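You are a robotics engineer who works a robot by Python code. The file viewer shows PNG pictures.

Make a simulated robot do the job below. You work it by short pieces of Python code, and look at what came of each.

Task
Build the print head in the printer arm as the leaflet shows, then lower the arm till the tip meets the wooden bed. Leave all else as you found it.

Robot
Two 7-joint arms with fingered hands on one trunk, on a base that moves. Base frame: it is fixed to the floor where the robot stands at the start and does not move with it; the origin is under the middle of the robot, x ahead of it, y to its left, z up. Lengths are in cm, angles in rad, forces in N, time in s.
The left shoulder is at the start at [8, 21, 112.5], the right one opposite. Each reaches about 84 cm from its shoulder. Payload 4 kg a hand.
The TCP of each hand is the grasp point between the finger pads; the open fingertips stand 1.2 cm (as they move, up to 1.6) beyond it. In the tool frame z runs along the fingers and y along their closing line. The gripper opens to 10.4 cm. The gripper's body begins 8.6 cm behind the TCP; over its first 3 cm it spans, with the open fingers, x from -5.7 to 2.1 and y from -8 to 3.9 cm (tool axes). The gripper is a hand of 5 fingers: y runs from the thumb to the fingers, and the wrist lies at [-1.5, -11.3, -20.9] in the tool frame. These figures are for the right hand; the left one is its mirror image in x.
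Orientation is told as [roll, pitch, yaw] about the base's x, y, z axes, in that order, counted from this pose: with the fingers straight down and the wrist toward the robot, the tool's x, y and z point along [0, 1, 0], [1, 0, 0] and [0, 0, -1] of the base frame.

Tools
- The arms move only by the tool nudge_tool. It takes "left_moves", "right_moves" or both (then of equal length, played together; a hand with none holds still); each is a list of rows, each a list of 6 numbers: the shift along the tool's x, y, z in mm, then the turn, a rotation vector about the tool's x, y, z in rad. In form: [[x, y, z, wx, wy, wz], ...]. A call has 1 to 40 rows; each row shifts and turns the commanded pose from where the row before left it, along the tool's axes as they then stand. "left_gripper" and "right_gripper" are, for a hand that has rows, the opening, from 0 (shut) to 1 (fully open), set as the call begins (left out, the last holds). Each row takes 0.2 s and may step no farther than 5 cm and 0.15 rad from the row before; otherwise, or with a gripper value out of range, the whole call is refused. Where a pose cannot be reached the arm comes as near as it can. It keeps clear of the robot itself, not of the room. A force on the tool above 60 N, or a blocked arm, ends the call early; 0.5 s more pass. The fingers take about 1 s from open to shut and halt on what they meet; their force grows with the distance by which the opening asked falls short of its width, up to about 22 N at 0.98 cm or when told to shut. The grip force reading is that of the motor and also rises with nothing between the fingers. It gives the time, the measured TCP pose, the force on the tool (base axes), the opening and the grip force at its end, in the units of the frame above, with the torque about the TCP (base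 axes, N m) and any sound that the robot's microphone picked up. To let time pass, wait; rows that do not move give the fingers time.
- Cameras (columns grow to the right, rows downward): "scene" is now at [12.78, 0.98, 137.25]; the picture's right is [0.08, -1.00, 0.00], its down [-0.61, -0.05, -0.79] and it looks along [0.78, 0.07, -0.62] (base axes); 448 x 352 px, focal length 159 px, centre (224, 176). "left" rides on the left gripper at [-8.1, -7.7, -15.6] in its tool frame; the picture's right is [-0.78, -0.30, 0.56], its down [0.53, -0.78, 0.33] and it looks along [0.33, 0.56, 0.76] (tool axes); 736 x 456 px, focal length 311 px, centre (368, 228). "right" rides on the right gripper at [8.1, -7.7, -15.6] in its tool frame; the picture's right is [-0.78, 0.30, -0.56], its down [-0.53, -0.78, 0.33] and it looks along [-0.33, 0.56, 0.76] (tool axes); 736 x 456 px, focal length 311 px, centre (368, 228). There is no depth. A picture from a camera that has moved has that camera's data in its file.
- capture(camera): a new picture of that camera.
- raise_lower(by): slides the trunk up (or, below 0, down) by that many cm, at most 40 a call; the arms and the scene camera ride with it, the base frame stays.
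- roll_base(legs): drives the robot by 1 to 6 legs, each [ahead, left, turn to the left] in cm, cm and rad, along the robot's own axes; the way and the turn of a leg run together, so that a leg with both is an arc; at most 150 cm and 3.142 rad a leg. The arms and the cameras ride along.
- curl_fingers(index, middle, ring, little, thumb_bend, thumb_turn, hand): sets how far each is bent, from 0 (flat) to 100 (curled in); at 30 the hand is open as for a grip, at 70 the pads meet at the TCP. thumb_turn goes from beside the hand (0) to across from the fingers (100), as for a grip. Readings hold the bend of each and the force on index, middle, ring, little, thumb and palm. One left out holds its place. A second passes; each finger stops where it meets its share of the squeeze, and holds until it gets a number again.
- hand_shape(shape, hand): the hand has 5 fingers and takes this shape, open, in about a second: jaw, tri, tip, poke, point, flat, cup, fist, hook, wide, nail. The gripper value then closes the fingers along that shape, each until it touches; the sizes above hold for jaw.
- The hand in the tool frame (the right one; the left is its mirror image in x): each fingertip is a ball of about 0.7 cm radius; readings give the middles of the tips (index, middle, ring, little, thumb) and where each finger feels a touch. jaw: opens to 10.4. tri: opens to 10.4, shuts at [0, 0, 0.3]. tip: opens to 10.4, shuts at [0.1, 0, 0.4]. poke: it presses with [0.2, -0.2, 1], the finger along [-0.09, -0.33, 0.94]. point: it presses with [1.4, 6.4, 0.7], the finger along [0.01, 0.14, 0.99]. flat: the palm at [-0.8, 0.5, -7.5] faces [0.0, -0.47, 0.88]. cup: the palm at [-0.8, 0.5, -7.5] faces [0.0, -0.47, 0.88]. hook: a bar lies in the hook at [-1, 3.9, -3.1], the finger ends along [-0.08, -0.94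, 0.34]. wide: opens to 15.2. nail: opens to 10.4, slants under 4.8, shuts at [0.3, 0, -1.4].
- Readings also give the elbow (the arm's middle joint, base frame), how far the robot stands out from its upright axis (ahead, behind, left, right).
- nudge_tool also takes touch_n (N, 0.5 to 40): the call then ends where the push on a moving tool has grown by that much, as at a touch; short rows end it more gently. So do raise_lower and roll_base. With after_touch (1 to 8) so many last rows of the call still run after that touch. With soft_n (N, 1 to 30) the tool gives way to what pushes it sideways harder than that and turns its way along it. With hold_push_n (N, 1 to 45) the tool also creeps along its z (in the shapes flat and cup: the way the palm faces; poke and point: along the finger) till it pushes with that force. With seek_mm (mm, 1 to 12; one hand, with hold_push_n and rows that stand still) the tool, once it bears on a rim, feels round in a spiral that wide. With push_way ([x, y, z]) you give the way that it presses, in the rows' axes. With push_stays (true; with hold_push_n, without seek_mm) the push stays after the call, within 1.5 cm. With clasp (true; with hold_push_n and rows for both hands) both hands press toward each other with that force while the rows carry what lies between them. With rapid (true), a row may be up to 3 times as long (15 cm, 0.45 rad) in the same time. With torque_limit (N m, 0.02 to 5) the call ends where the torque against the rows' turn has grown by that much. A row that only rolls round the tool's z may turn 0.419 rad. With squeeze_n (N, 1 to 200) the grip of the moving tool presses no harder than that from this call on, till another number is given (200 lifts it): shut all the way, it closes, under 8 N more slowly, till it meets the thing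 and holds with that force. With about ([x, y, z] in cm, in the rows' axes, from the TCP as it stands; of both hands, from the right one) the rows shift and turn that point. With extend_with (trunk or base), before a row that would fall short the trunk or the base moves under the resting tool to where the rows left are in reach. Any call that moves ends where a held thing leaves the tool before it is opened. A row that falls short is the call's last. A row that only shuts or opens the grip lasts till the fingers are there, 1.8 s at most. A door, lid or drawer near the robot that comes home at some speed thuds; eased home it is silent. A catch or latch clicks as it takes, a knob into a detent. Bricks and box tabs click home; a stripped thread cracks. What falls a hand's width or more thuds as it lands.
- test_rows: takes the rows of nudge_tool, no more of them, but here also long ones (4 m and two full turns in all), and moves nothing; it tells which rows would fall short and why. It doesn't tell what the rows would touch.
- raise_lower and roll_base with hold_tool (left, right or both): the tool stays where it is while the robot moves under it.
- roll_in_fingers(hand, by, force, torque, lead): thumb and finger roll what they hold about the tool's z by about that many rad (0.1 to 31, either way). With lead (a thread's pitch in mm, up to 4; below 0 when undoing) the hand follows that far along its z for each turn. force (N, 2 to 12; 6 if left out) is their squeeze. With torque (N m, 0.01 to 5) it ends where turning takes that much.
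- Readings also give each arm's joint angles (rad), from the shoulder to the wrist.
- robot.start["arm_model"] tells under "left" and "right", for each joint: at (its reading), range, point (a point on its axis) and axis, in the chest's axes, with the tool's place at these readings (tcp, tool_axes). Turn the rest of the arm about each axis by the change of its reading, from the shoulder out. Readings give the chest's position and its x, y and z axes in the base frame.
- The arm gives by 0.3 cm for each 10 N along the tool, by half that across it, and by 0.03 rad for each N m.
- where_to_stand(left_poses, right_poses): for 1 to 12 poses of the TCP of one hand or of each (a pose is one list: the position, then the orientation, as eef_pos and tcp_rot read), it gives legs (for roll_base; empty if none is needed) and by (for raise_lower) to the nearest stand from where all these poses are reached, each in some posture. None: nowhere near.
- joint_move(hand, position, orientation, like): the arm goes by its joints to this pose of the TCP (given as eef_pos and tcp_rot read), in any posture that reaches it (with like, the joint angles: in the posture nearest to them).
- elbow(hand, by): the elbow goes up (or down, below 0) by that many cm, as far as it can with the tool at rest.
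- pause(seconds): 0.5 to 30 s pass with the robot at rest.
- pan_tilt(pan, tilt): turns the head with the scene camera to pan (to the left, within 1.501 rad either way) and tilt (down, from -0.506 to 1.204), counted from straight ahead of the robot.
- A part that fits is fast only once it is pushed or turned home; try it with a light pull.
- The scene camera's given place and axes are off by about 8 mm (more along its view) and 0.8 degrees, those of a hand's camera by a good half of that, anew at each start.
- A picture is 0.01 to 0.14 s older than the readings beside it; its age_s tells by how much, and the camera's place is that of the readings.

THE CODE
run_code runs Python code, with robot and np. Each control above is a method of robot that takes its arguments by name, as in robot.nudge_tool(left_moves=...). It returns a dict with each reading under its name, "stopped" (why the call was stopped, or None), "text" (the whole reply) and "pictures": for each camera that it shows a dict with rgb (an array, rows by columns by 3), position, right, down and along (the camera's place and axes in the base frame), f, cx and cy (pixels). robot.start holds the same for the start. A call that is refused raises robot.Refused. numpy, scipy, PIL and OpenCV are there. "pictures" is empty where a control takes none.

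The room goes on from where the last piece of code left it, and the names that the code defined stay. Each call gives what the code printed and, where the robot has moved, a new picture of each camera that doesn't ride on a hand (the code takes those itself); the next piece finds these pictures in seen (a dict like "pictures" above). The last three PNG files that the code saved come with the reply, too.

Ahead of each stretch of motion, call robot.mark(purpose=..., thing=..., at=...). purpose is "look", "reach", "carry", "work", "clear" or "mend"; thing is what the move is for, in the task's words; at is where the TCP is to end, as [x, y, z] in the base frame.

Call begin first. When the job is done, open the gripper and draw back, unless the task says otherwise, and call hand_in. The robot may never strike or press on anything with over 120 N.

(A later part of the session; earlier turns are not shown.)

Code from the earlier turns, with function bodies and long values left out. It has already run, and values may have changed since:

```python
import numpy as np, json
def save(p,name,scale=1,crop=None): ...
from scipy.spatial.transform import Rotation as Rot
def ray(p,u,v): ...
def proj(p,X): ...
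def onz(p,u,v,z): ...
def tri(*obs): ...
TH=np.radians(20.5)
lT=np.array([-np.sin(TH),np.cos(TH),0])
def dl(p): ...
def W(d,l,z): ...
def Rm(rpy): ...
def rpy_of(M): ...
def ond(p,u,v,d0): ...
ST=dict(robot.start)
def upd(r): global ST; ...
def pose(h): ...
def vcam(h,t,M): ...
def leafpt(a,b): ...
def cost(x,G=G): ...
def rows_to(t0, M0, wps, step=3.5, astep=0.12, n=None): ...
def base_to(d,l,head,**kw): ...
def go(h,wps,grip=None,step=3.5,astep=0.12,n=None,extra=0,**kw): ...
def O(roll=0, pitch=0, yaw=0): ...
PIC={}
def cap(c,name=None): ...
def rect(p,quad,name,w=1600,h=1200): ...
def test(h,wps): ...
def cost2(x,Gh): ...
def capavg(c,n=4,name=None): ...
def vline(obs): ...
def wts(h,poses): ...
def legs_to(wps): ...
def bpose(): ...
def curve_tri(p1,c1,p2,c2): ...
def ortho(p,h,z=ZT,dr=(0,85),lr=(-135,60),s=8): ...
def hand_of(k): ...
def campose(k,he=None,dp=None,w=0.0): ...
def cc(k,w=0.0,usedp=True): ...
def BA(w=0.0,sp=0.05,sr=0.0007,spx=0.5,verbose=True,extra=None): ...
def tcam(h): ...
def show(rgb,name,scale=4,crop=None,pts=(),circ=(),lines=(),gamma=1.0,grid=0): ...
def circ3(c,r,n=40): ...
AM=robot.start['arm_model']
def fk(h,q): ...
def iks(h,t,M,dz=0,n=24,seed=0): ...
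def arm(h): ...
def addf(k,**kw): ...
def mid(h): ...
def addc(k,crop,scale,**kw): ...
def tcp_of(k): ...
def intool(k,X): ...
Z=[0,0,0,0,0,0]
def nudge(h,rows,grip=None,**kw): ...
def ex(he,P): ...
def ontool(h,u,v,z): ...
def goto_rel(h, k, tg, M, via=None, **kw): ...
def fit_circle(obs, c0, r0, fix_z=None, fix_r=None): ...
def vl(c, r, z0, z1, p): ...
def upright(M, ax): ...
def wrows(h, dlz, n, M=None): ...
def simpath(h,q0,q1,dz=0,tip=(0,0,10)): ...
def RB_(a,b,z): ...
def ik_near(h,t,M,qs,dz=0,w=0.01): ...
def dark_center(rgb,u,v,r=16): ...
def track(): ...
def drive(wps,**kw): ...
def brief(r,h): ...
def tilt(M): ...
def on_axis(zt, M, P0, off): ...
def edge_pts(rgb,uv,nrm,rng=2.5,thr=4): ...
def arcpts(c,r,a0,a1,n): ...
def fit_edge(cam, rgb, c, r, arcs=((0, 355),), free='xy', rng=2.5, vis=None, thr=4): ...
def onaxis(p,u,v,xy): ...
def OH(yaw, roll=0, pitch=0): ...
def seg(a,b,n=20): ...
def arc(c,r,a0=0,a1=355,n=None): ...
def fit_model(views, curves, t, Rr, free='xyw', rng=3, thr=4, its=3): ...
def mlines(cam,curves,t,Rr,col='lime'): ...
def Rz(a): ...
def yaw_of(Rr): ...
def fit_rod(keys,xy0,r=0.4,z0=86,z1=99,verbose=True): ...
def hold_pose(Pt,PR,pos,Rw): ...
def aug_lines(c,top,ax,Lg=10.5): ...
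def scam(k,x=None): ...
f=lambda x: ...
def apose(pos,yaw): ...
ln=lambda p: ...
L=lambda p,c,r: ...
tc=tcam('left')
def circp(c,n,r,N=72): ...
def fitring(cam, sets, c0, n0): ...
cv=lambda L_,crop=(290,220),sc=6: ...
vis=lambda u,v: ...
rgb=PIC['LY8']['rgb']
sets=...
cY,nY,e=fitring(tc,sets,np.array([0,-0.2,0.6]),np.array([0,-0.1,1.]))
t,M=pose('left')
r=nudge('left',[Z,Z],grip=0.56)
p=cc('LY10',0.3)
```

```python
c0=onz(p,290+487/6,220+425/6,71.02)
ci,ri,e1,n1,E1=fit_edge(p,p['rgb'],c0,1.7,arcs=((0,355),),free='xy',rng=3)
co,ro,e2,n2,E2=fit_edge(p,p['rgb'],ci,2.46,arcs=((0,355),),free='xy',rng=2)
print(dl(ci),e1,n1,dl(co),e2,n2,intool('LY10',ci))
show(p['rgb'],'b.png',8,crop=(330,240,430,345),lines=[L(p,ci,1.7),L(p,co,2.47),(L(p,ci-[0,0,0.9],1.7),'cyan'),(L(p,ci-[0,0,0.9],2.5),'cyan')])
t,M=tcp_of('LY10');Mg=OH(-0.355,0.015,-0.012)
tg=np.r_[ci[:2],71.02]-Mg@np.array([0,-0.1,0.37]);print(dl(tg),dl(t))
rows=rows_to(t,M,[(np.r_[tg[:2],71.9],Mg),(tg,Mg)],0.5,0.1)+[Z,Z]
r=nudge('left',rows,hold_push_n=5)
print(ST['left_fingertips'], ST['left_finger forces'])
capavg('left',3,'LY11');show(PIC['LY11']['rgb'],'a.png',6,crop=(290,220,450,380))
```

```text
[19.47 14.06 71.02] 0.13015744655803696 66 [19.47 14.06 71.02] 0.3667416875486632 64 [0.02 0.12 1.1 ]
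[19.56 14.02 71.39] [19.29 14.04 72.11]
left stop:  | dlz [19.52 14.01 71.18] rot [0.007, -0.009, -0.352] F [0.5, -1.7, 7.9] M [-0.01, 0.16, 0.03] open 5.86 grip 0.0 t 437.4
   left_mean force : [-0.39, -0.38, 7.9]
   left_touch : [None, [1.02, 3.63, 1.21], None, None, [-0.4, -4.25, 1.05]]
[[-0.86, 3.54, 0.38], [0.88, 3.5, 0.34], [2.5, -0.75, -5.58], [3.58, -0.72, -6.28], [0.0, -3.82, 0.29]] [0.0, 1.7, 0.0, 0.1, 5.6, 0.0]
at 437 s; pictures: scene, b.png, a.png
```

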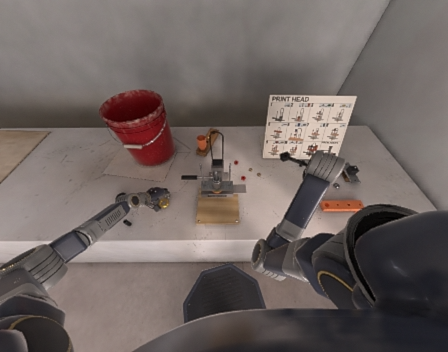

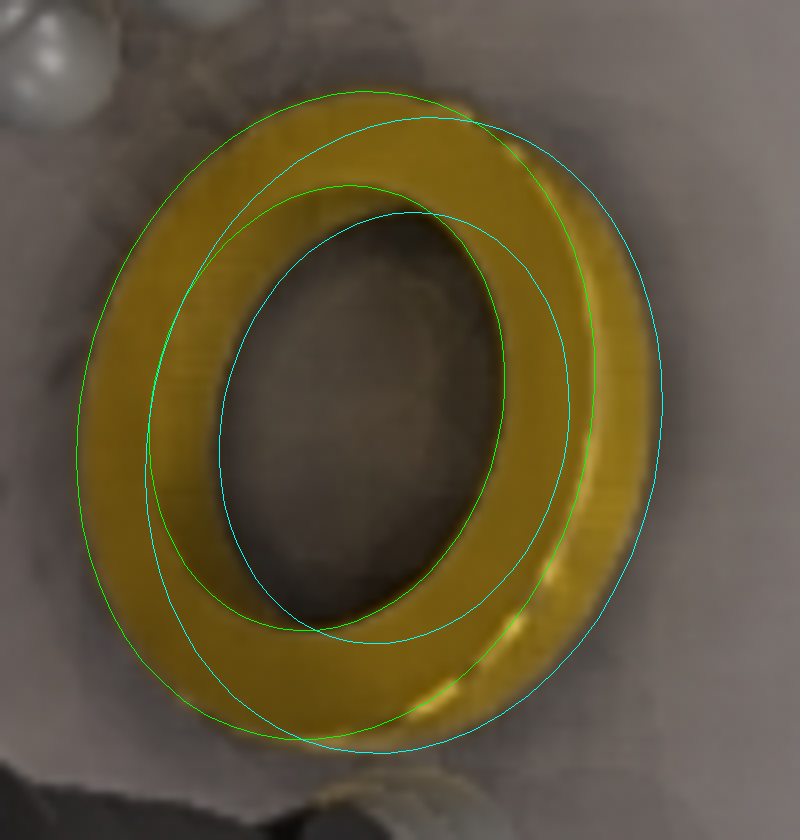

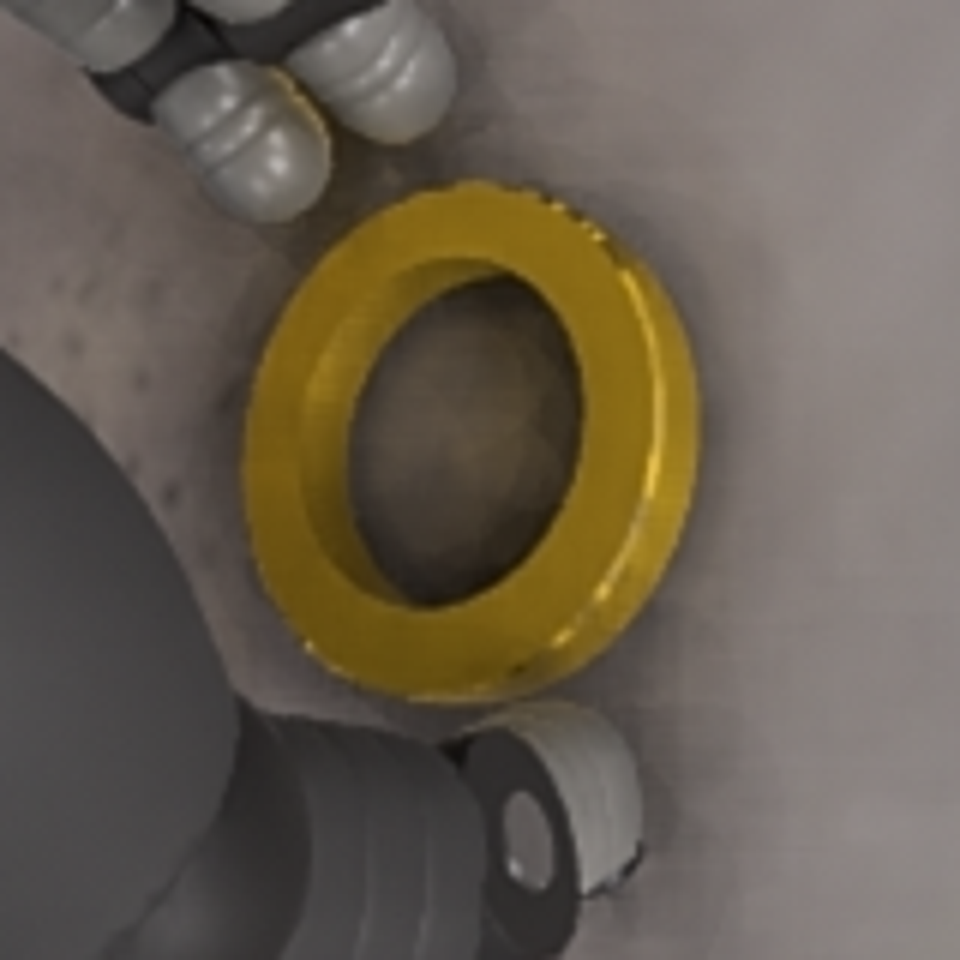

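```python
r=nudge('left',[Z]*6,grip=0,squeeze_n=7,hold_push_n=4)
print(ST['left_fingertips'], ST['left_finger forces'])
capavg('left',3,'LY12');show(PIC['LY12']['rgb'],'a.png',6,crop=(290,220,450,380))
```

```text
left stop:  | dlz [19.58 13.96 71.12] rot [0.007, -0.009, -0.354] F [-0.4, -0.3, 3.9] M [-0.01, 0.12, -0.04] open 4.15 grip 7.3 t 439.1
   left_mean force : [-0.93, -0.09, 4.39]
   left_touch : [[-0.82, 2.08, 0.56], [0.68, 1.9, 0.43], None, None, [-0.1, -3.14, 0.6]]
[[-0.9, 2.39, 0.39], [0.96, 2.47, 0.44], [2.44, -0.73, -5.9], [3.59, -0.81, -6.62], [-0.07, -3.51, 0.29]] [3.9, 2.5, 0.1, 0.0, 8.3, 0.0]
at 439 s; pictures: scene, a.png
```

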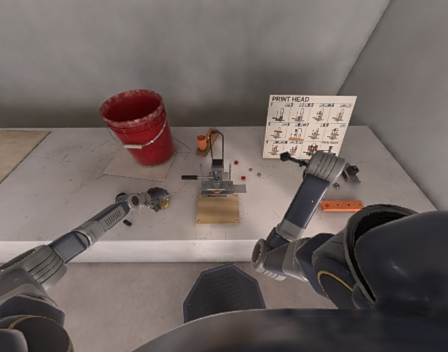

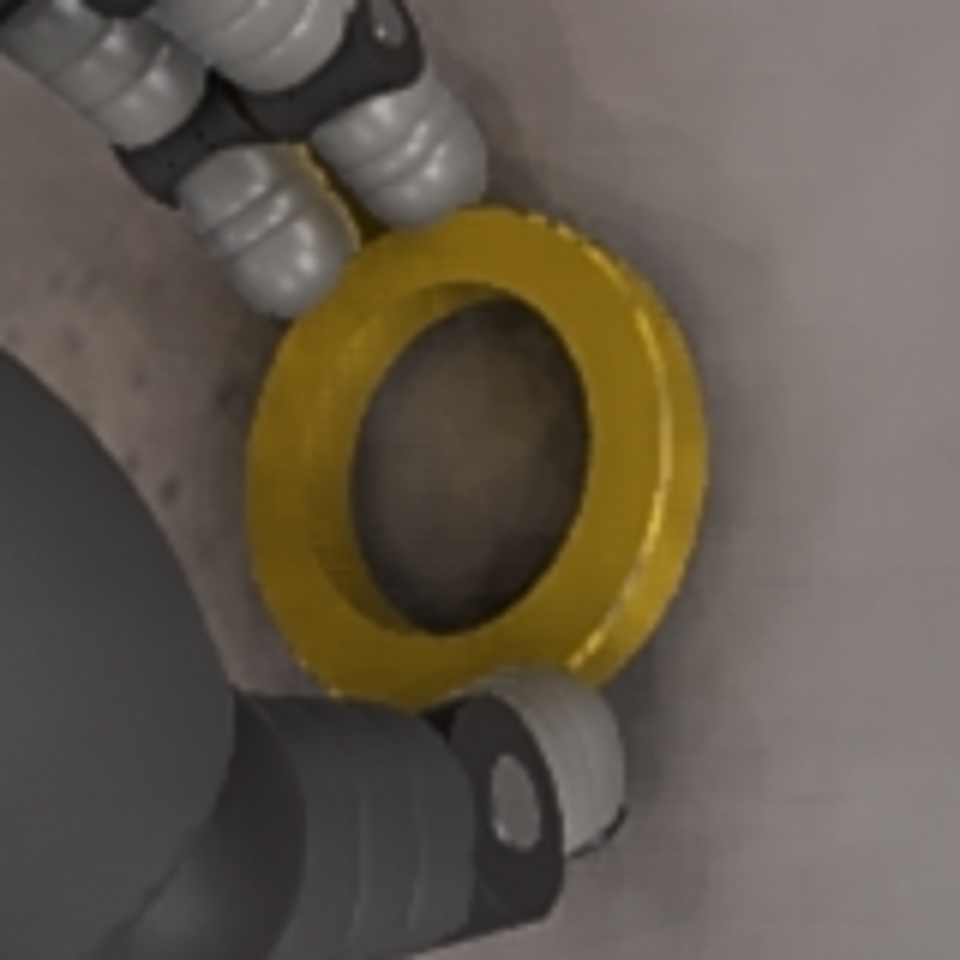

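```python
robot.mark(purpose='carry',thing='yellow ring',at=[float(x) for x in W(20.5,-15.65,92.3)])
r=nudge('left',wrows('left',[0,0,2.4],3))
print(ST['left_fingertips'], ST['left_finger forces'])
capavg('left',4,'LY13')
show(PIC['LY13']['rgb'],'a.png',6,crop=(290,220,450,380))
```

```text
left stop:  | dlz [19.58 13.98 73.61] rot [0.008, -0.014, -0.355] F [-0.1, -0.1, -0.8] M [0.0, 0.02, 0.03] open 4.01 grip 7.2 t 440.2
   left_touch : [[-0.77, 2.01, 0.41], [0.72, 1.89, 0.42], None, None, [0.05, -2.85, 0.4]]
[[-0.9, 2.39, 0.39], [0.96, 2.47, 0.44], [2.46, -0.46, -6.49], [3.65, -0.56, -7.08], [0.04, -3.42, 0.33]] [3.8, 3.1, 0.0, 0.0, 6.7, 0.0]
at 440 s; pictures: scene, a.png
```

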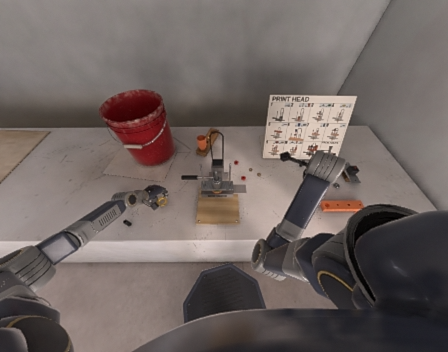

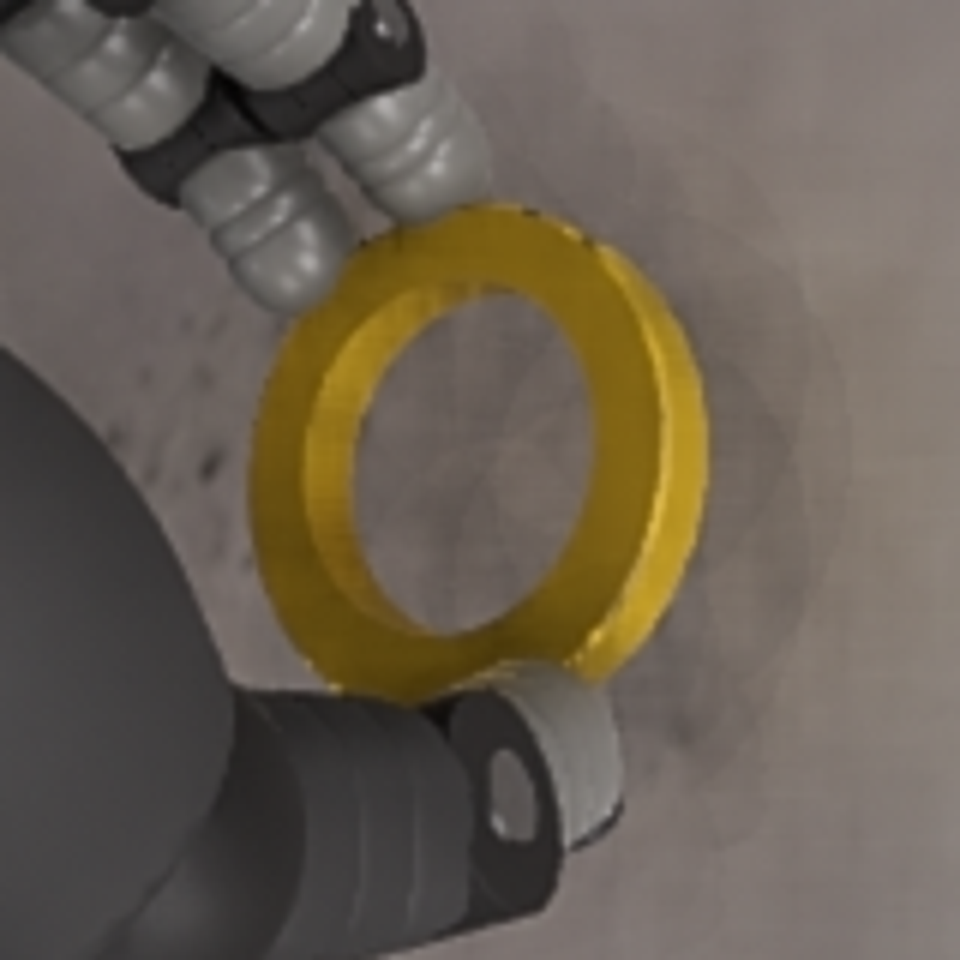

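```python
rgb=PIC['LY13']['rgb']
sets=[(cv([(304,460),(322,375),(375,310),(460,281),(530,295),(580,355),(596,440),(580,530),(530,600),(460,634),(320,550),(370,615)]),1.7,0),
      (cv([(250,490),(262,395),(500,203),(570,225),(635,295),(662,400),(655,510),(610,630),(262,585),(300,665)]),2.46,0),
      (cv([(352,470),(370,390),(415,322),(475,293),(365,560),(400,618)]),1.7,0.88),
      (cv([(709,440),(695,350),(695,550),(660,630),(615,680)]),2.47,0.82)]
cY,nY,e=fitring(tc,sets,np.array([0,-0.4,0.2]),np.array([0,0,1.]));print(cY,nY,e)
cY=ontool('left',*proj(tc,cY),0.17);print(cY)
B=W(20.49,-15.66,0)
Mp=OH(-0.1,0.055,-0.005)
at=lambda z:(B+[0,0,z]-Mp@cY,Mp)
wps=[(W(19.3,12,88),OH(-0.33,0.02)),(W(19.5,3,101),OH(-0.25,0.04)),(W(20.2,-6,105),Mp),(W(20.8,-13.5,104.8),Mp),at(102.5),at(98.5)]
robot.mark(purpose='carry',thing='yellow ring',at=[float(x) for x in at(92.1)[0]])
r=go('left',wps,step=3.2)
r=go('left',[at(93.8)],step=1.2,touch_n=3)
capavg('left',4,'LY14');p=cc('LY14',0.3)
t,M=tcp_of('LY14');print(dl(t+M@cY))
show(p['rgb'],'a.png',6,crop=(290,220,450,380),lines=[L(p,B+[0,0,92.1],1.63),L(p,B+[0,0,97.0],0.5),(L(p,t+M@cY,1.7),'cyan')])
show(p['rgb'],'b.png',2)
```

```text
[-0.11 -0.51 -0.11] [-0.02  0.03  1.  ] 0.5916328964081748
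[ 0.04 -0.38  0.17]
left stop:  | dlz [ 21.03 -15.84  98.45] rot [0.059, -0.005, -0.094] F [-0.1, 0.1, -0.1] M [0.0, -0.02, 0.02] open 3.94 grip 6.7 t 444.6
   left_touch : [[-0.7, 2.02, 0.36], [0.7, 1.98, 0.43], None, None, [-0.1, -2.74, 0.53]]
left stop:  | dlz [ 20.92 -15.96  94.06] rot [0.057, -0.008, -0.104] F [0.3, -1.2, 0.7] M [0.0, 0.0, 0.0] open 3.91 grip 6.7 t 447.4
   left_touch : [[-0.75, 2.02, 0.42], [0.74, 1.96, 0.39], None, None, [-0.02, -2.82, 0.46]]
[ 20.44 -15.67  93.83]
at 447 s; pictures: scene, a.png, b.png
```

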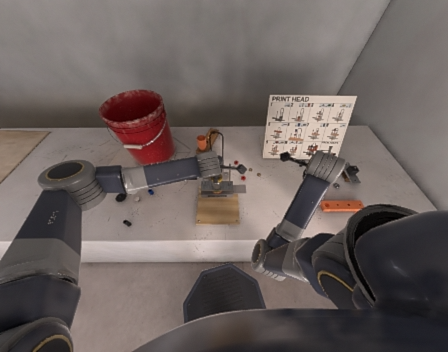

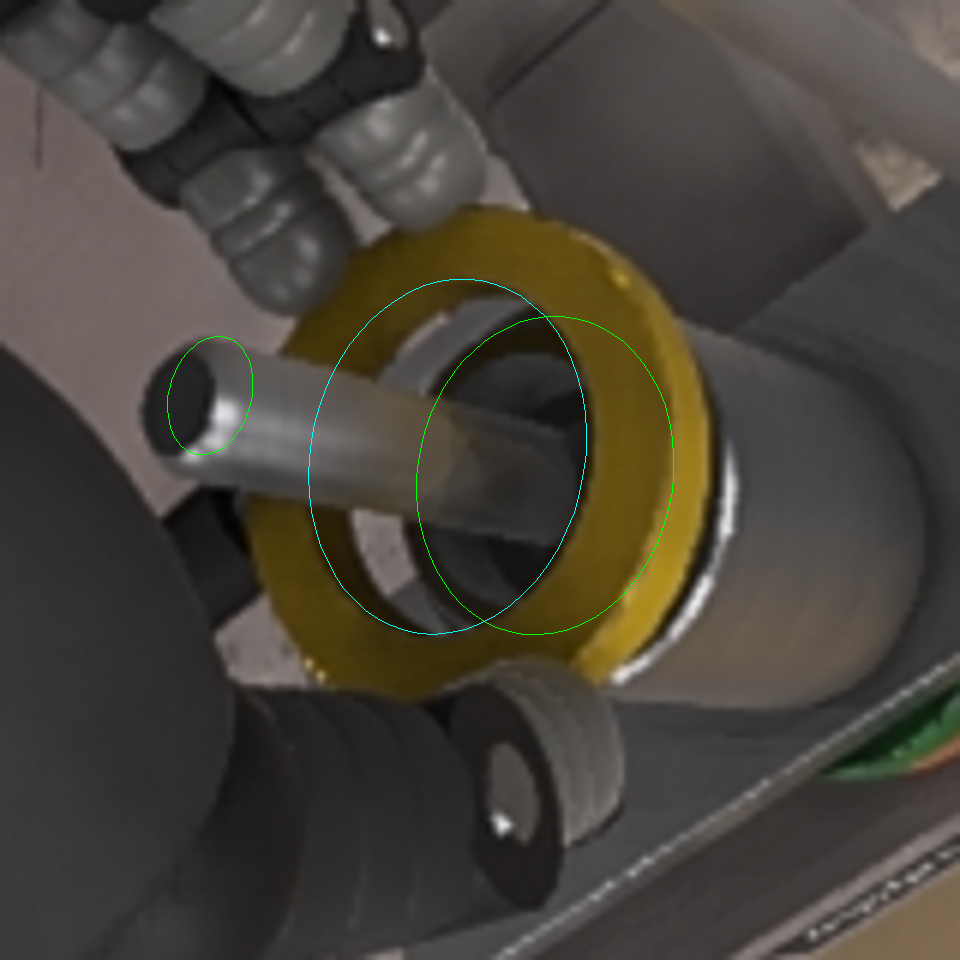

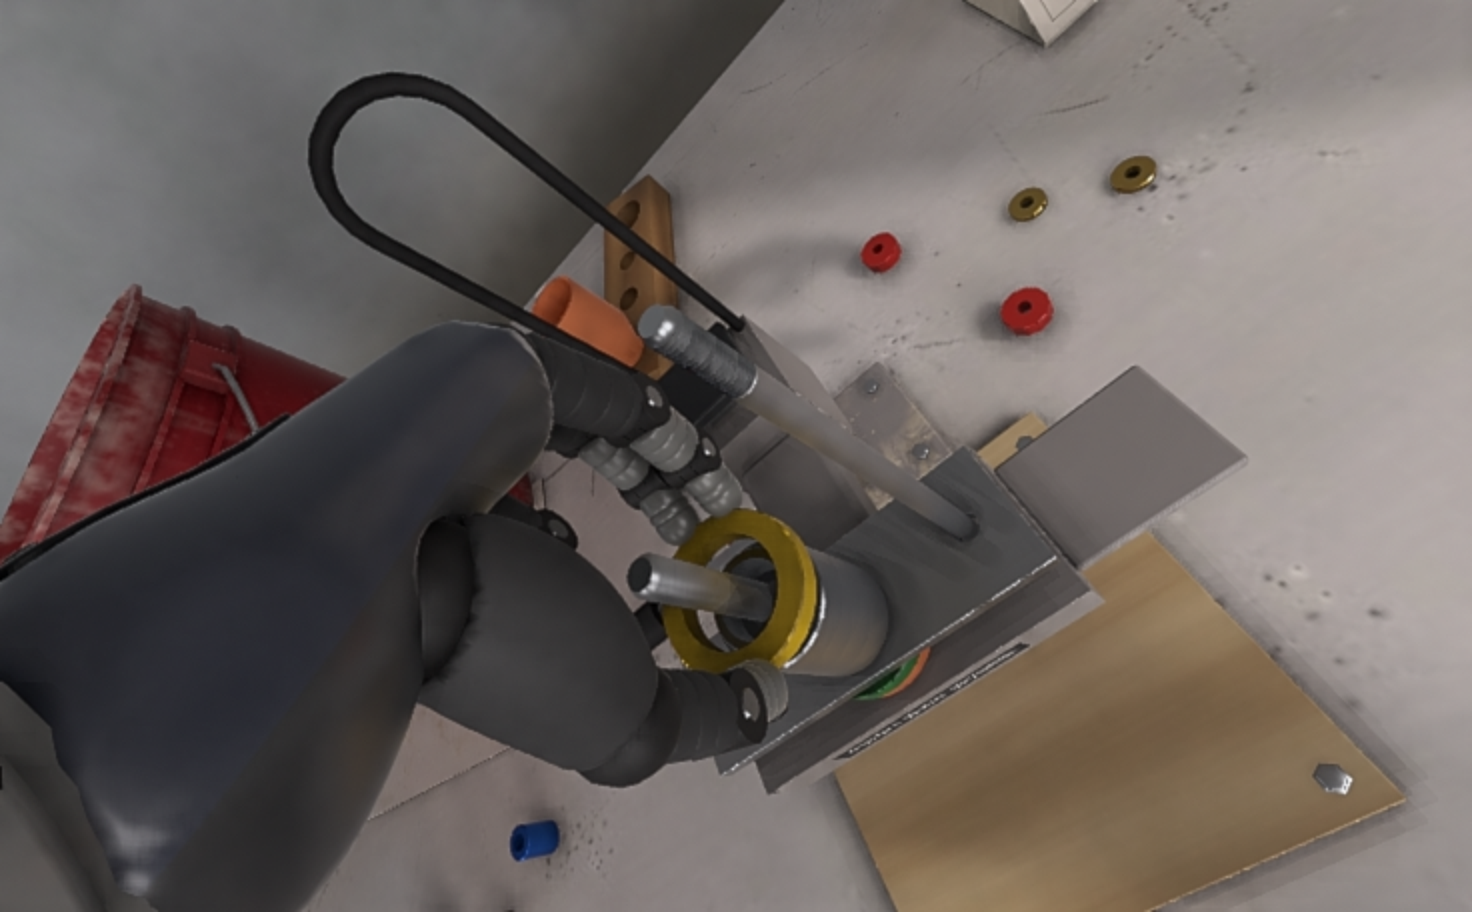

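```python
show(p['rgb'],'a.png',8,crop=(335,250,465,355),gamma=0.7,lines=[L(p,B+[0,0,92.1],1.63),(L(p,B+[0,0,92.1],1.27),'red'),(L(p,B+[0,0,91.2],2.08),'cyan'),(L(p,B+[0,0,86.7],2.08),'cyan')])
show(p['rgb'],'b.png',8,crop=(335,250,465,355),gamma=0.7)
rr=W(20.52,-21.43,0)
show(p['rgb'],'c.png',6,crop=(300,140,510,290),gamma=0.8,lines=[L(p,rr+[0,0,z],0.4) for z in (86.7,99.5,101.9)])
for k in ['LA11','LA12','LA13']:
    q=cc(k,0.3);a=fit_edge(q,q['rgb'],B+[0,0,92.1],1.27,free='xyr');print(k,dl(a[0]),a[1:4])
```

```text
LA11 [ 20.5  -15.56  92.1 ] (np.float64(1.2643710096134366), 0.11736420818799592, 58)
LA12 [ 20.57 -15.59  92.1 ] (np.float64(1.2791947321248494), 0.11181243294087606, 59)
LA13 [ 20.53 -15.62  92.1 ] (np.float64(1.2782763447025827), 0.12544487114684716, 58)
at 447 s; pictures: a.png, b.png, c.png
```

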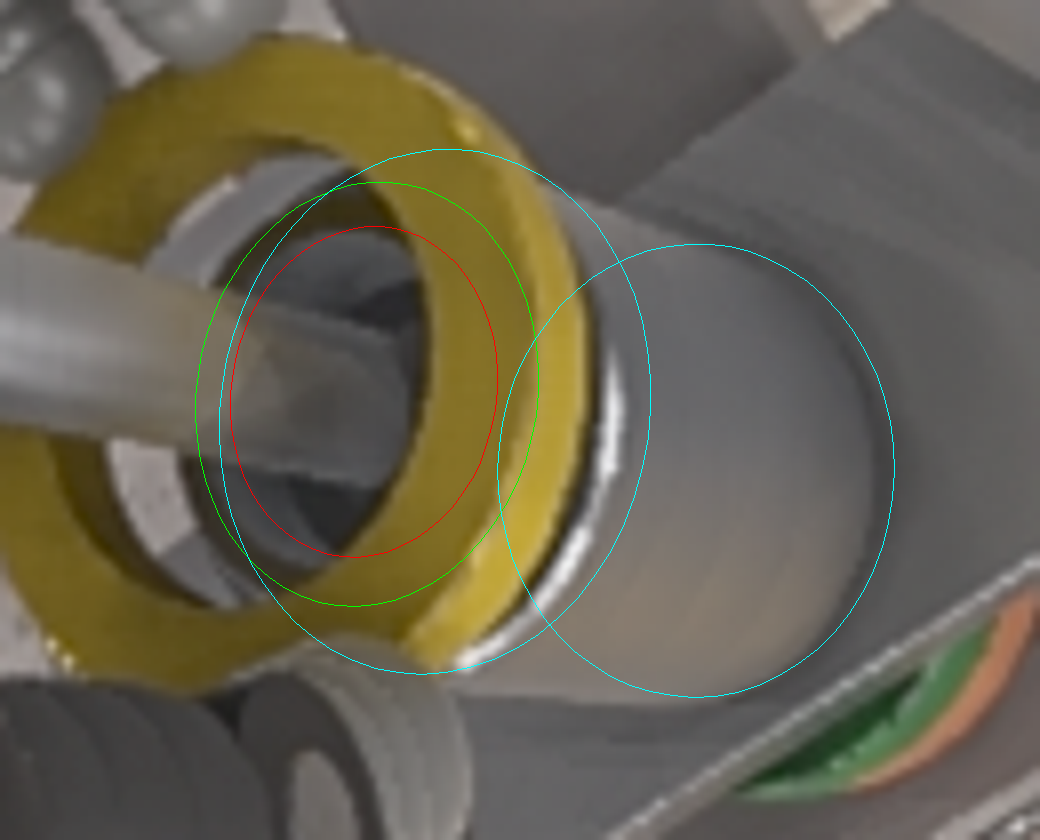

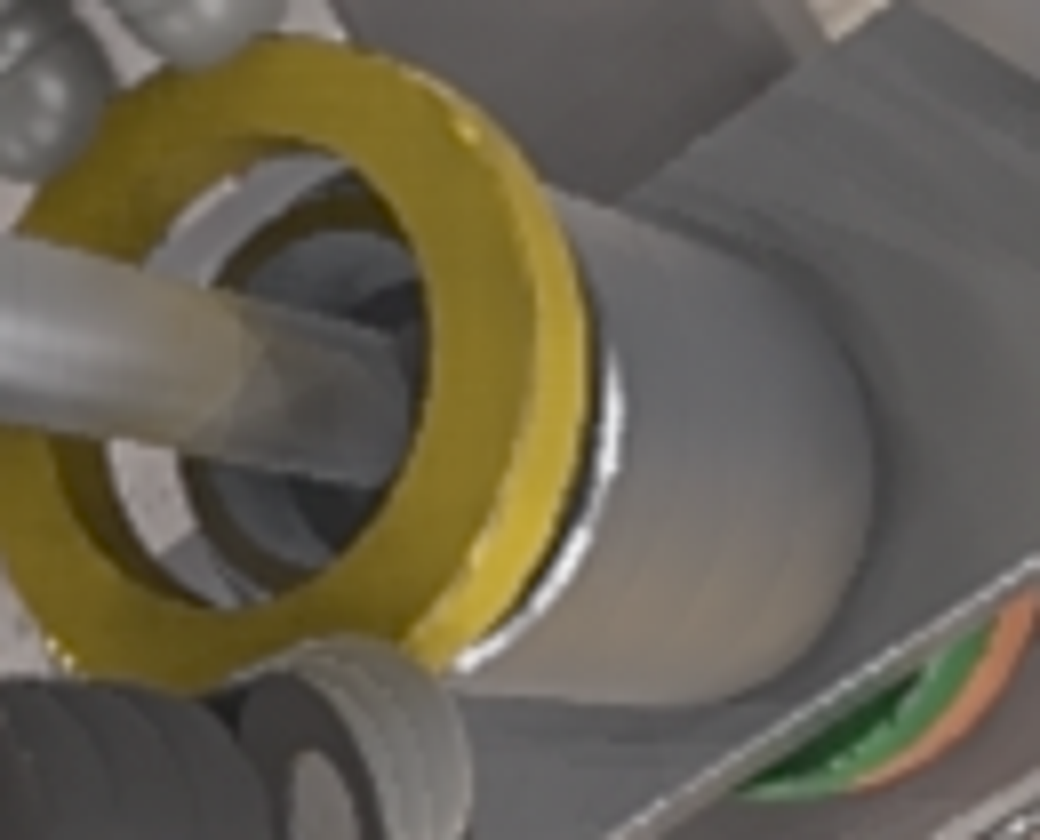

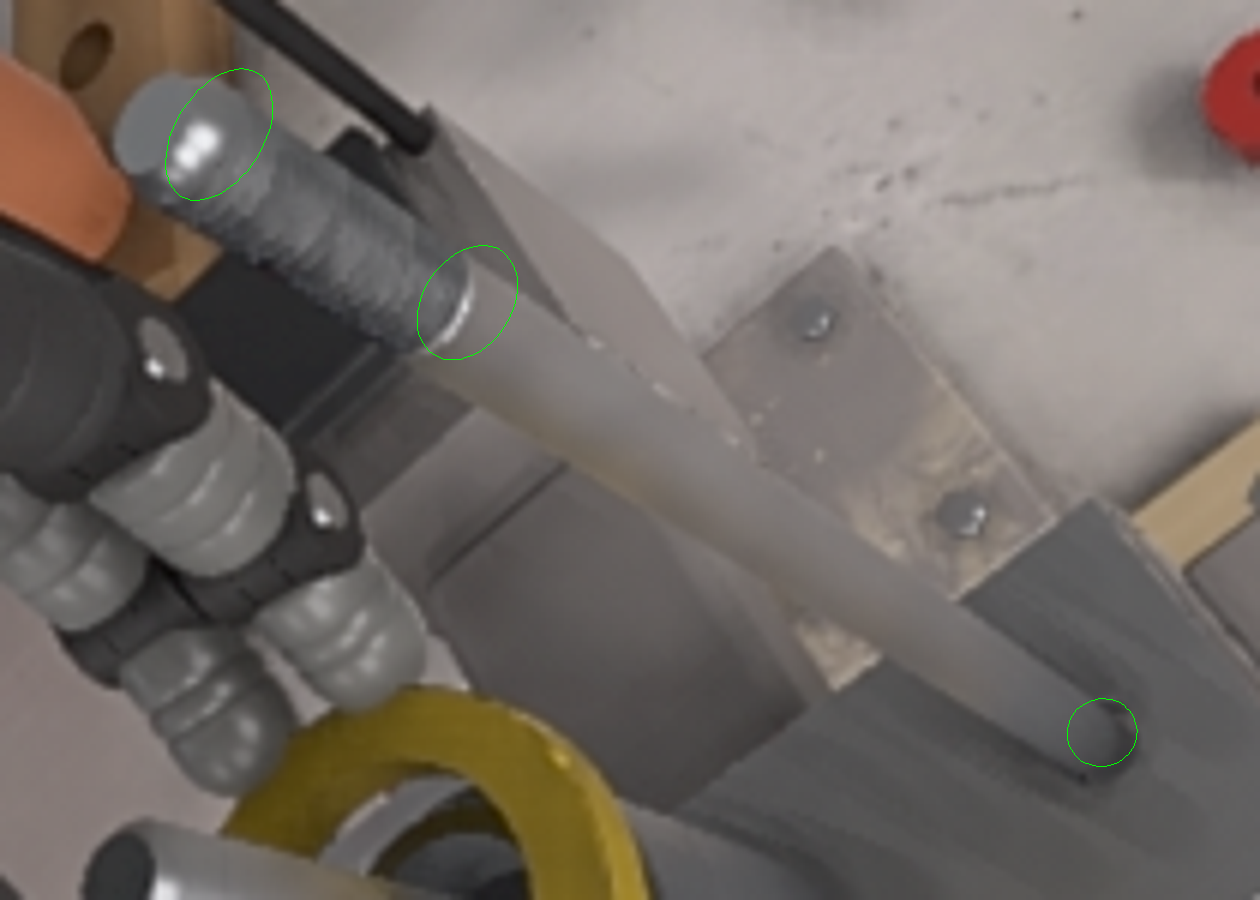

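```python
def rodlines(p,xy,r,z0,z1,n=25):
    v=(xy-p['position'])*[1,1,0];D=np.linalg.norm(v);v/=D;nn=np.array([-v[1],v[0],0]);out=[]
    for s in (1,-1):
        o=xy+r*(s*nn*np.sqrt(1-(r/D)**2)-v*r/D);out.append(seg([o[0],o[1],z0],[o[0],o[1],z1],n))
    return out
def facing(p,c): v=p['position']-c;return np.degrees(np.arctan2(v[1],v[0]))
a0=facing(p,B)
curves=[arc(B+[0,0,92.1],1.63,a0+105,a0+165,10),arc(B+[0,0,92.1],1.63,a0+205,a0+240,8),arc(B+[0,0,92.1],1.27,a0+105,a0+160,10),arc(B+[0,0,92.1],1.27,a0+210,a0+240,8),arc(B+[0,0,86.7],2.08,a0-75,a0+75,20)]+rodlines(p,rr,0.4,88,99)+rodlines(p,B,2.08,87,90,10)
t0=0.2*lT+np.array([0,0,0.05])
for fr in ('xy','xyz'):
    res=fit_model([(p,p['rgb'],None)],curves,t0,np.eye(3),free=fr,rng=3);print(fr,dl(res[0])-dl(np.zeros(3)),res[2:])
off=res[0]
show(p['rgb'],'a.png',6,crop=(300,140,510,355),gamma=0.7,lines=[[tuple(q) for q in proj(p,c_[0]+off)] for c_ in curves]+[L(p,rr+off+[0,0,101.93],0.3),L(p,B+off+[0,0,97],0.4),(L(p,B+off+[0,0,91.2],2.08),'cyan')])
```

```text
xy [0.07 0.18 0.05] (0.23, 108, [0.007, 0.006])
xyz [-0.    0.16  0.17] (0.26, 118, [0.009, 0.009, 0.023])
at 447 s; pictures: a.png
```

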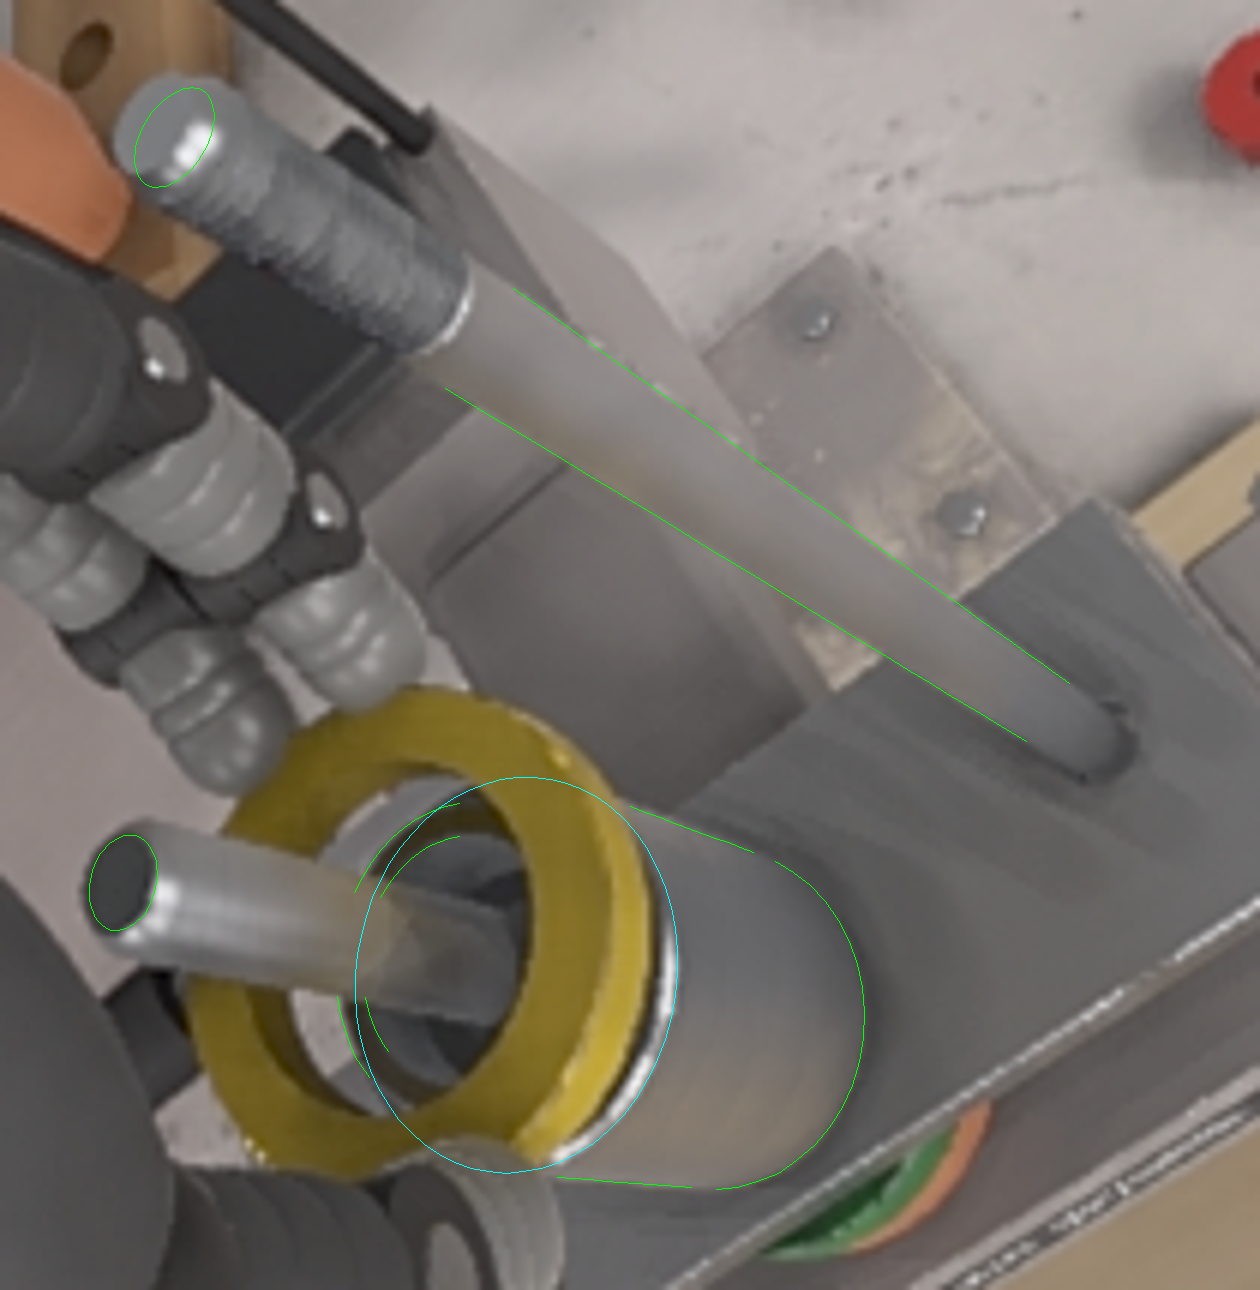

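```python
rows=wrows('left',[0.07,0.14,-0.3],1)+wrows('left',[0,0,-2.1],7)
r=nudge('left',rows,touch_n=4)
capavg('left',3,'LY15');p=cc('LY15',0.3);t,M=tcp_of('LY15');print(dl(t+M@cY))
show(p['rgb'],'a.png',6,crop=(290,220,450,380),gamma=0.8)
```

```text
left stop: stopped in row 7 (left hand): the force on the tool changed by as much | dlz [ 20.96 -15.62  92.41] rot [0.059, -0.005, -0.102] F [0.2, -0.6, 0.2] M [0.07, 0.01, -0.01] open 4.13 grip 7.1 t 449.4
   left_touch : [[-0.72, 1.94, 0.41], [0.66, 1.9, 0.48], None, None, [0.0, -2.82, 0.34]]
[ 20.63 -15.48  92.35]
at 449 s; pictures: scene, a.png
```

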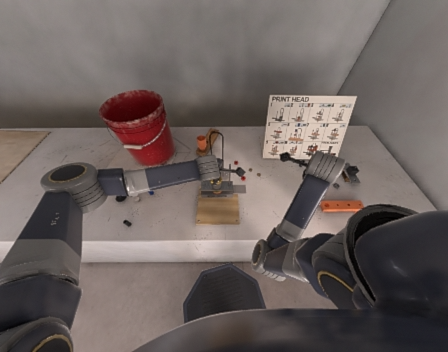

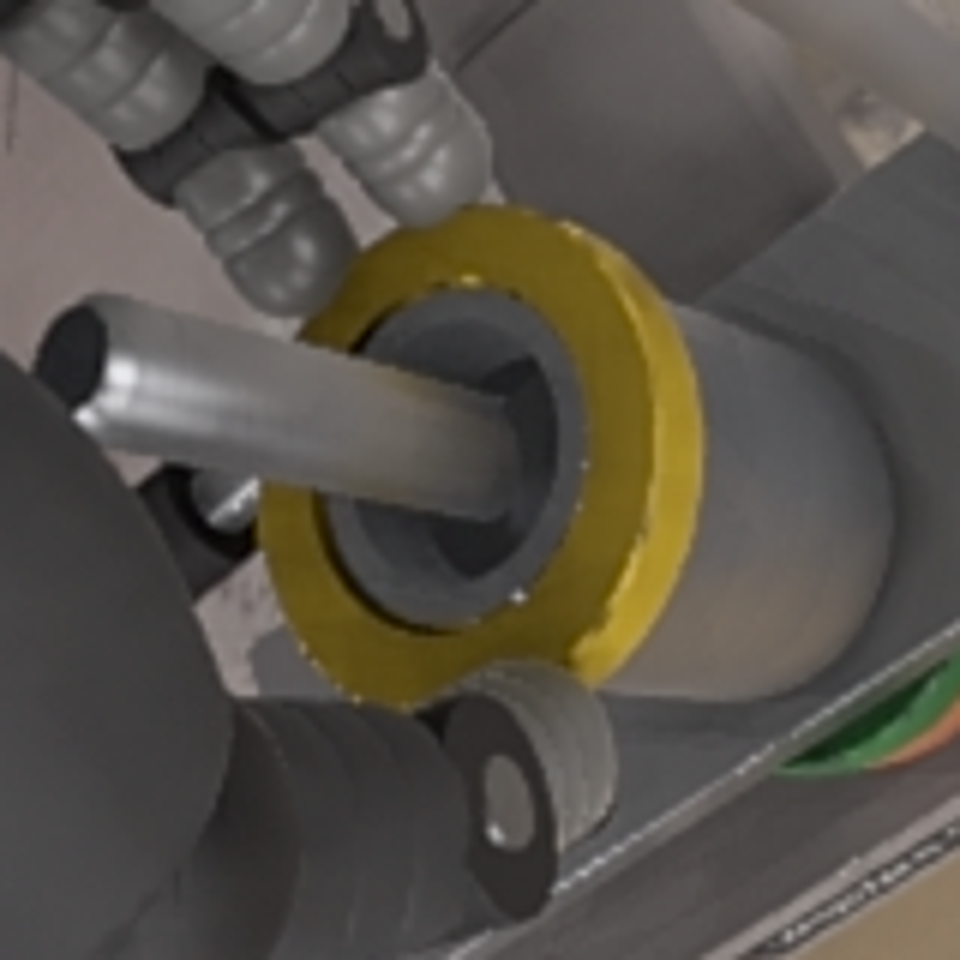

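```python
t,M=pose('left')
robot.mark(purpose='clear',thing='yellow ring',at=[float(x) for x in t+[0,0,12.8]])
r=nudge('left',[Z,Z]+wrows('left',[0,0,12.8],4),grip=0.6)
capavg('left',4,'LY16');p=cc('LY16',0.3)
show(p['rgb'],'a.png',7,crop=(390,250,550,400),gamma=0.8,lines=[L(p,B+[0,0,92.1],2.46),L(p,B+[0,0,97.0],0.4)])
```

```text
left stop:  | dlz [ 20.9  -15.24 105.23] rot [0.058, -0.004, -0.102] F [-0.1, 0.0, 0.7] M [0.01, -0.02, -0.03] open 6.12 grip 0.0 t 452.0
at 452 s; pictures: scene, a.png
```

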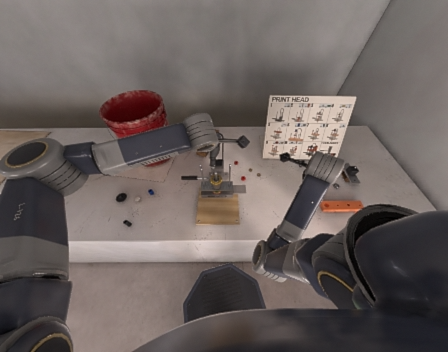

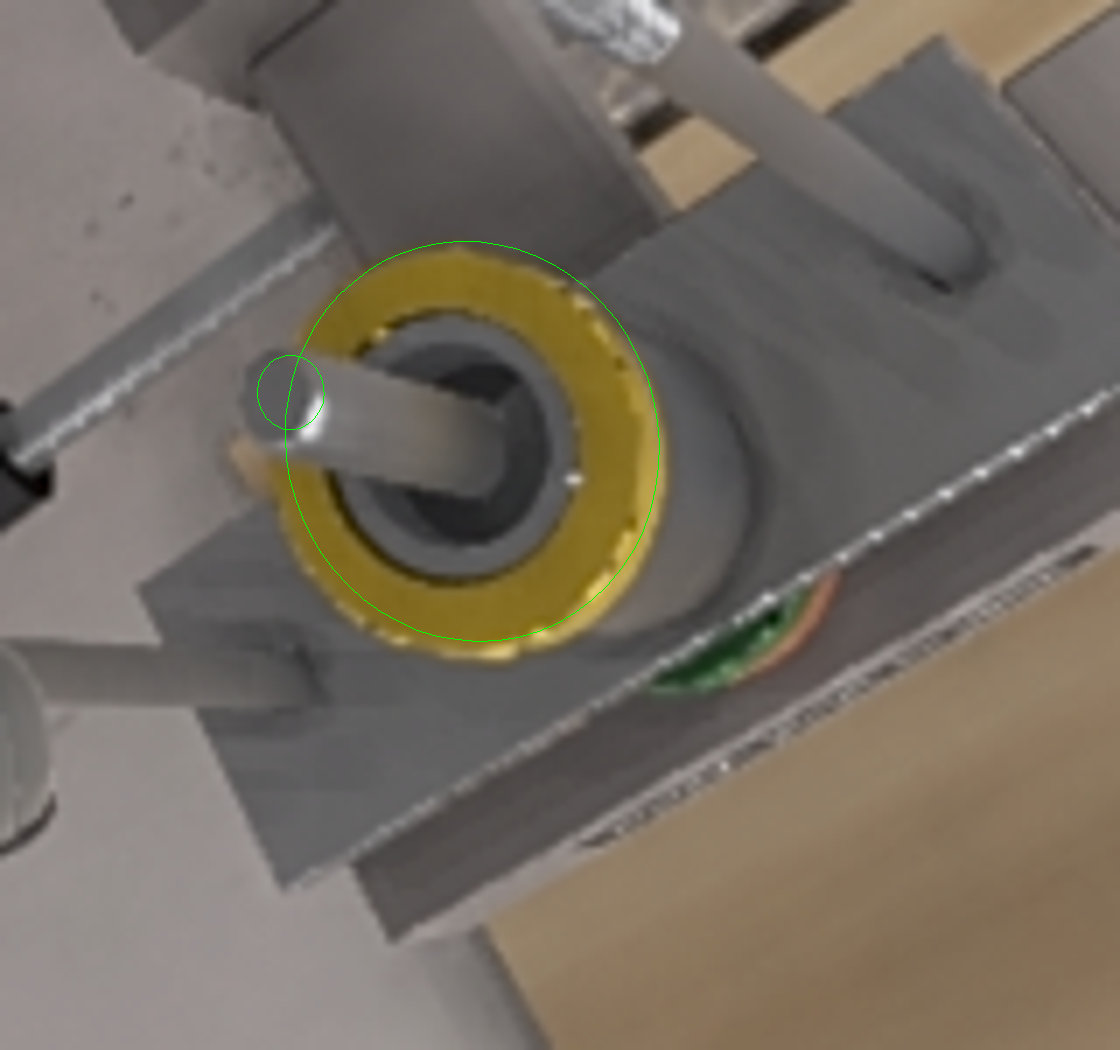

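```python
print(AM['right']['range']);print(np.round(AM['right']['point'],1));print(np.round(AM['right']['axis'],2));print(AM['right']['at'],AM['right']['tcp'])
def rod_(a,th):
    K=np.array([[0,-a[2],a[1]],[a[2],0,-a[0]],[-a[1],a[0],0]]);return np.eye(3)+np.sin(th)*K+(1-np.cos(th))*K@K
AMN={h:dict(P=np.array(AM[h]['point'],float),A=np.array(AM[h]['axis'],float)/np.linalg.norm(AM[h]['axis'],axis=1,keepdims=True),at=np.array(AM[h]['at'],float),tcp=np.array(AM[h]['tcp'],float),TA=np.array(AM[h]['tool_axes'],float).T,lo=np.array(AM[h]['range'])[:,0],hi=np.array(AM[h]['range'])[:,1]) for h in ('left','right')}
def fkl(h,q):
    m=AMN[h];Rr=np.eye(3);t=np.zeros(3);pts=[];axs=[]
    for i in range(7):
        pts.append(Rr@m['P'][i]+t);axs.append(Rr@m['A'][i]);Ri=rod_(m['A'][i],q[i]-m['at'][i]);t=Rr@(m['P'][i]-Ri@m['P'][i])+t;Rr=Rr@Ri
    return Rr@m['tcp']+t,Rr@m['TA'],np.array(pts),np.array(axs)
def chest(st):
    d,l,hd,z=st;return W(d,l,z),Rot.from_euler('z',TH+hd).as_matrix()
def ikd(h,t,M,st,q0,its=60,mid=0.0):
    c,C=chest(st);tl=C.T@(t-c);Ml=C.T@M;m=AMN[h];q=np.clip(q0,m['lo'],m['hi']).astype(float)
    for it in range(its):
        a,Bm,P,A=fkl(h,q);e=np.r_[tl-a,20*Rot.from_matrix(Ml@Bm.T).as_rotvec()]
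        if np.linalg.norm(e)<0.03 and (it>12 or not mid): break
        J=np.vstack([np.cross(A,a-P).T,20*A.T]);free=np.ones(7,bool)
        for k in range(3):
            Jf=J*free;Ji=Jf.T@np.linalg.inv(Jf@Jf.T+4*np.eye(6));dq=Ji@e
            if mid and it<12:
                u=(2*q-m['lo']-m['hi'])/(m['hi']-m['lo']);dq+=(np.eye(7)-Ji@Jf)@(-mid*u**5*free)
            bad=((q<=m['lo']+1e-6)&(dq<0))|((q>=m['hi']-1e-6)&(dq>0))
            if not bad.any(): break
            free&=~bad
        q=np.clip(q+dq*min(1,0.5/max(1e-9,np.abs(dq).max())),m['lo'],m['hi'])
    return q,np.linalg.norm(e),float(np.min(np.minimum(q-m['lo'],m['hi']-q))),dl(c+C@P[3])
def best(h,t,M,st,n=10,seed=0):
    rng=np.random.default_rng(seed);m=AMN[h];o=[]
    for i in range(n):
        q,e,mg,el=ikd(h,t,M,st,rng.uniform(m['lo'],m['hi'])*0.7+0.15*(m['lo']+m['hi']),mid=0.3)
        if e<0.1: o.append((round(mg,2),q.round(2),el.round(0)))
    o.sort(key=lambda a:-a[0]);return o
print(bpose(),dl(ST['chest position']))
pk=(W(16.5,-83,71.9),OH(-np.pi,-0.22));pl=(W(20.5,-16.8,105),OH(0,-0.22))
for l in (-40,-50,-60,-70):
  for hd in (-0.3,0,0.3):
    out=[]
    for z in (95,105,115,125):
        o=best('right',*pk,(-30.2,l,hd,z),8);out.append(o[0][0] if o else None)
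    out2=[]
    for z in (115,125,135):
        o=best('right',*pl,(-30.2,l,hd,z),5);out2.append(o[0][0] if o else None)
    print(l,hd,out,out2)
```

```text
[[-1.8675, 1.8675], [-1.15192, 2.16421], [-2.56563, 2.56563], [0.03491, 2.56563], [-2.86234, 2.86234], [-2.00713, 2.00713], [-3.00197, 3.00197]]
[[  7.7 -21.2   7. ]
 [  7.7 -21.1   0. ]
 [ 13.2 -16.1  -5.1]
 [ 24.6  -4.4 -18.4]
 [ 27.3  -7.3  -9.4]
 [ 36.3 -11.2   8.4]
 [ 40.6 -11.2   2.8]]
[[ 0.    0.   -1.  ]
 [ 0.68 -0.74  0.  ]
 [ 0.61  0.56 -0.57]
 [ 0.4  -0.83 -0.39]
 [ 0.44 -0.19  0.88]
 [-0.17 -0.98 -0.13]
 [ 0.6   0.   -0.8 ]]
[-0.74107, 0.96726, 0.48782, 1.90799, -0.65223, -2.01376, -0.21171] [47.76, -9.68, -12.46]
[-30.25 -19.4    0.25] [-30.05 -18.9  126.07]
-40 -0.3 [None, None, None, None] [None, None, None]
-40 0 [0.01, 0.13, None, None] [0.37, 0.48, 0.4]
-40 0.3 [0.11, 0.23, 0.3, None] [0.54, 0.66, 0.68]
-50 -0.3 [None, 0.0, None, None] [None, None, None]
-50 0 [0.13, 0.22, 0.3, None] [None, None, None]
-50 0.3 [0.23, 0.28, 0.37, 0.38] [None, 0.0, None]
-60 -0.3 [0.01, 0.11, None, None] [None, None, None]
-60 0 [0.14, 0.24, 0.38, 0.0] [None, None, None]
-60 0.3 [0.25, 0.3, 0.4, 0.47] [None, None, None]
-70 -0.3 [0.03, 0.12, None, None] [None, None, None]
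-70 0 [0.18, 0.29, 0.38, 0.0] [None, None, None]
-70 0.3 [0.24, 0.43, 0.47, 0.46] [None, None, None]
at 452 s; pictures: none, as the robot has not moved
```

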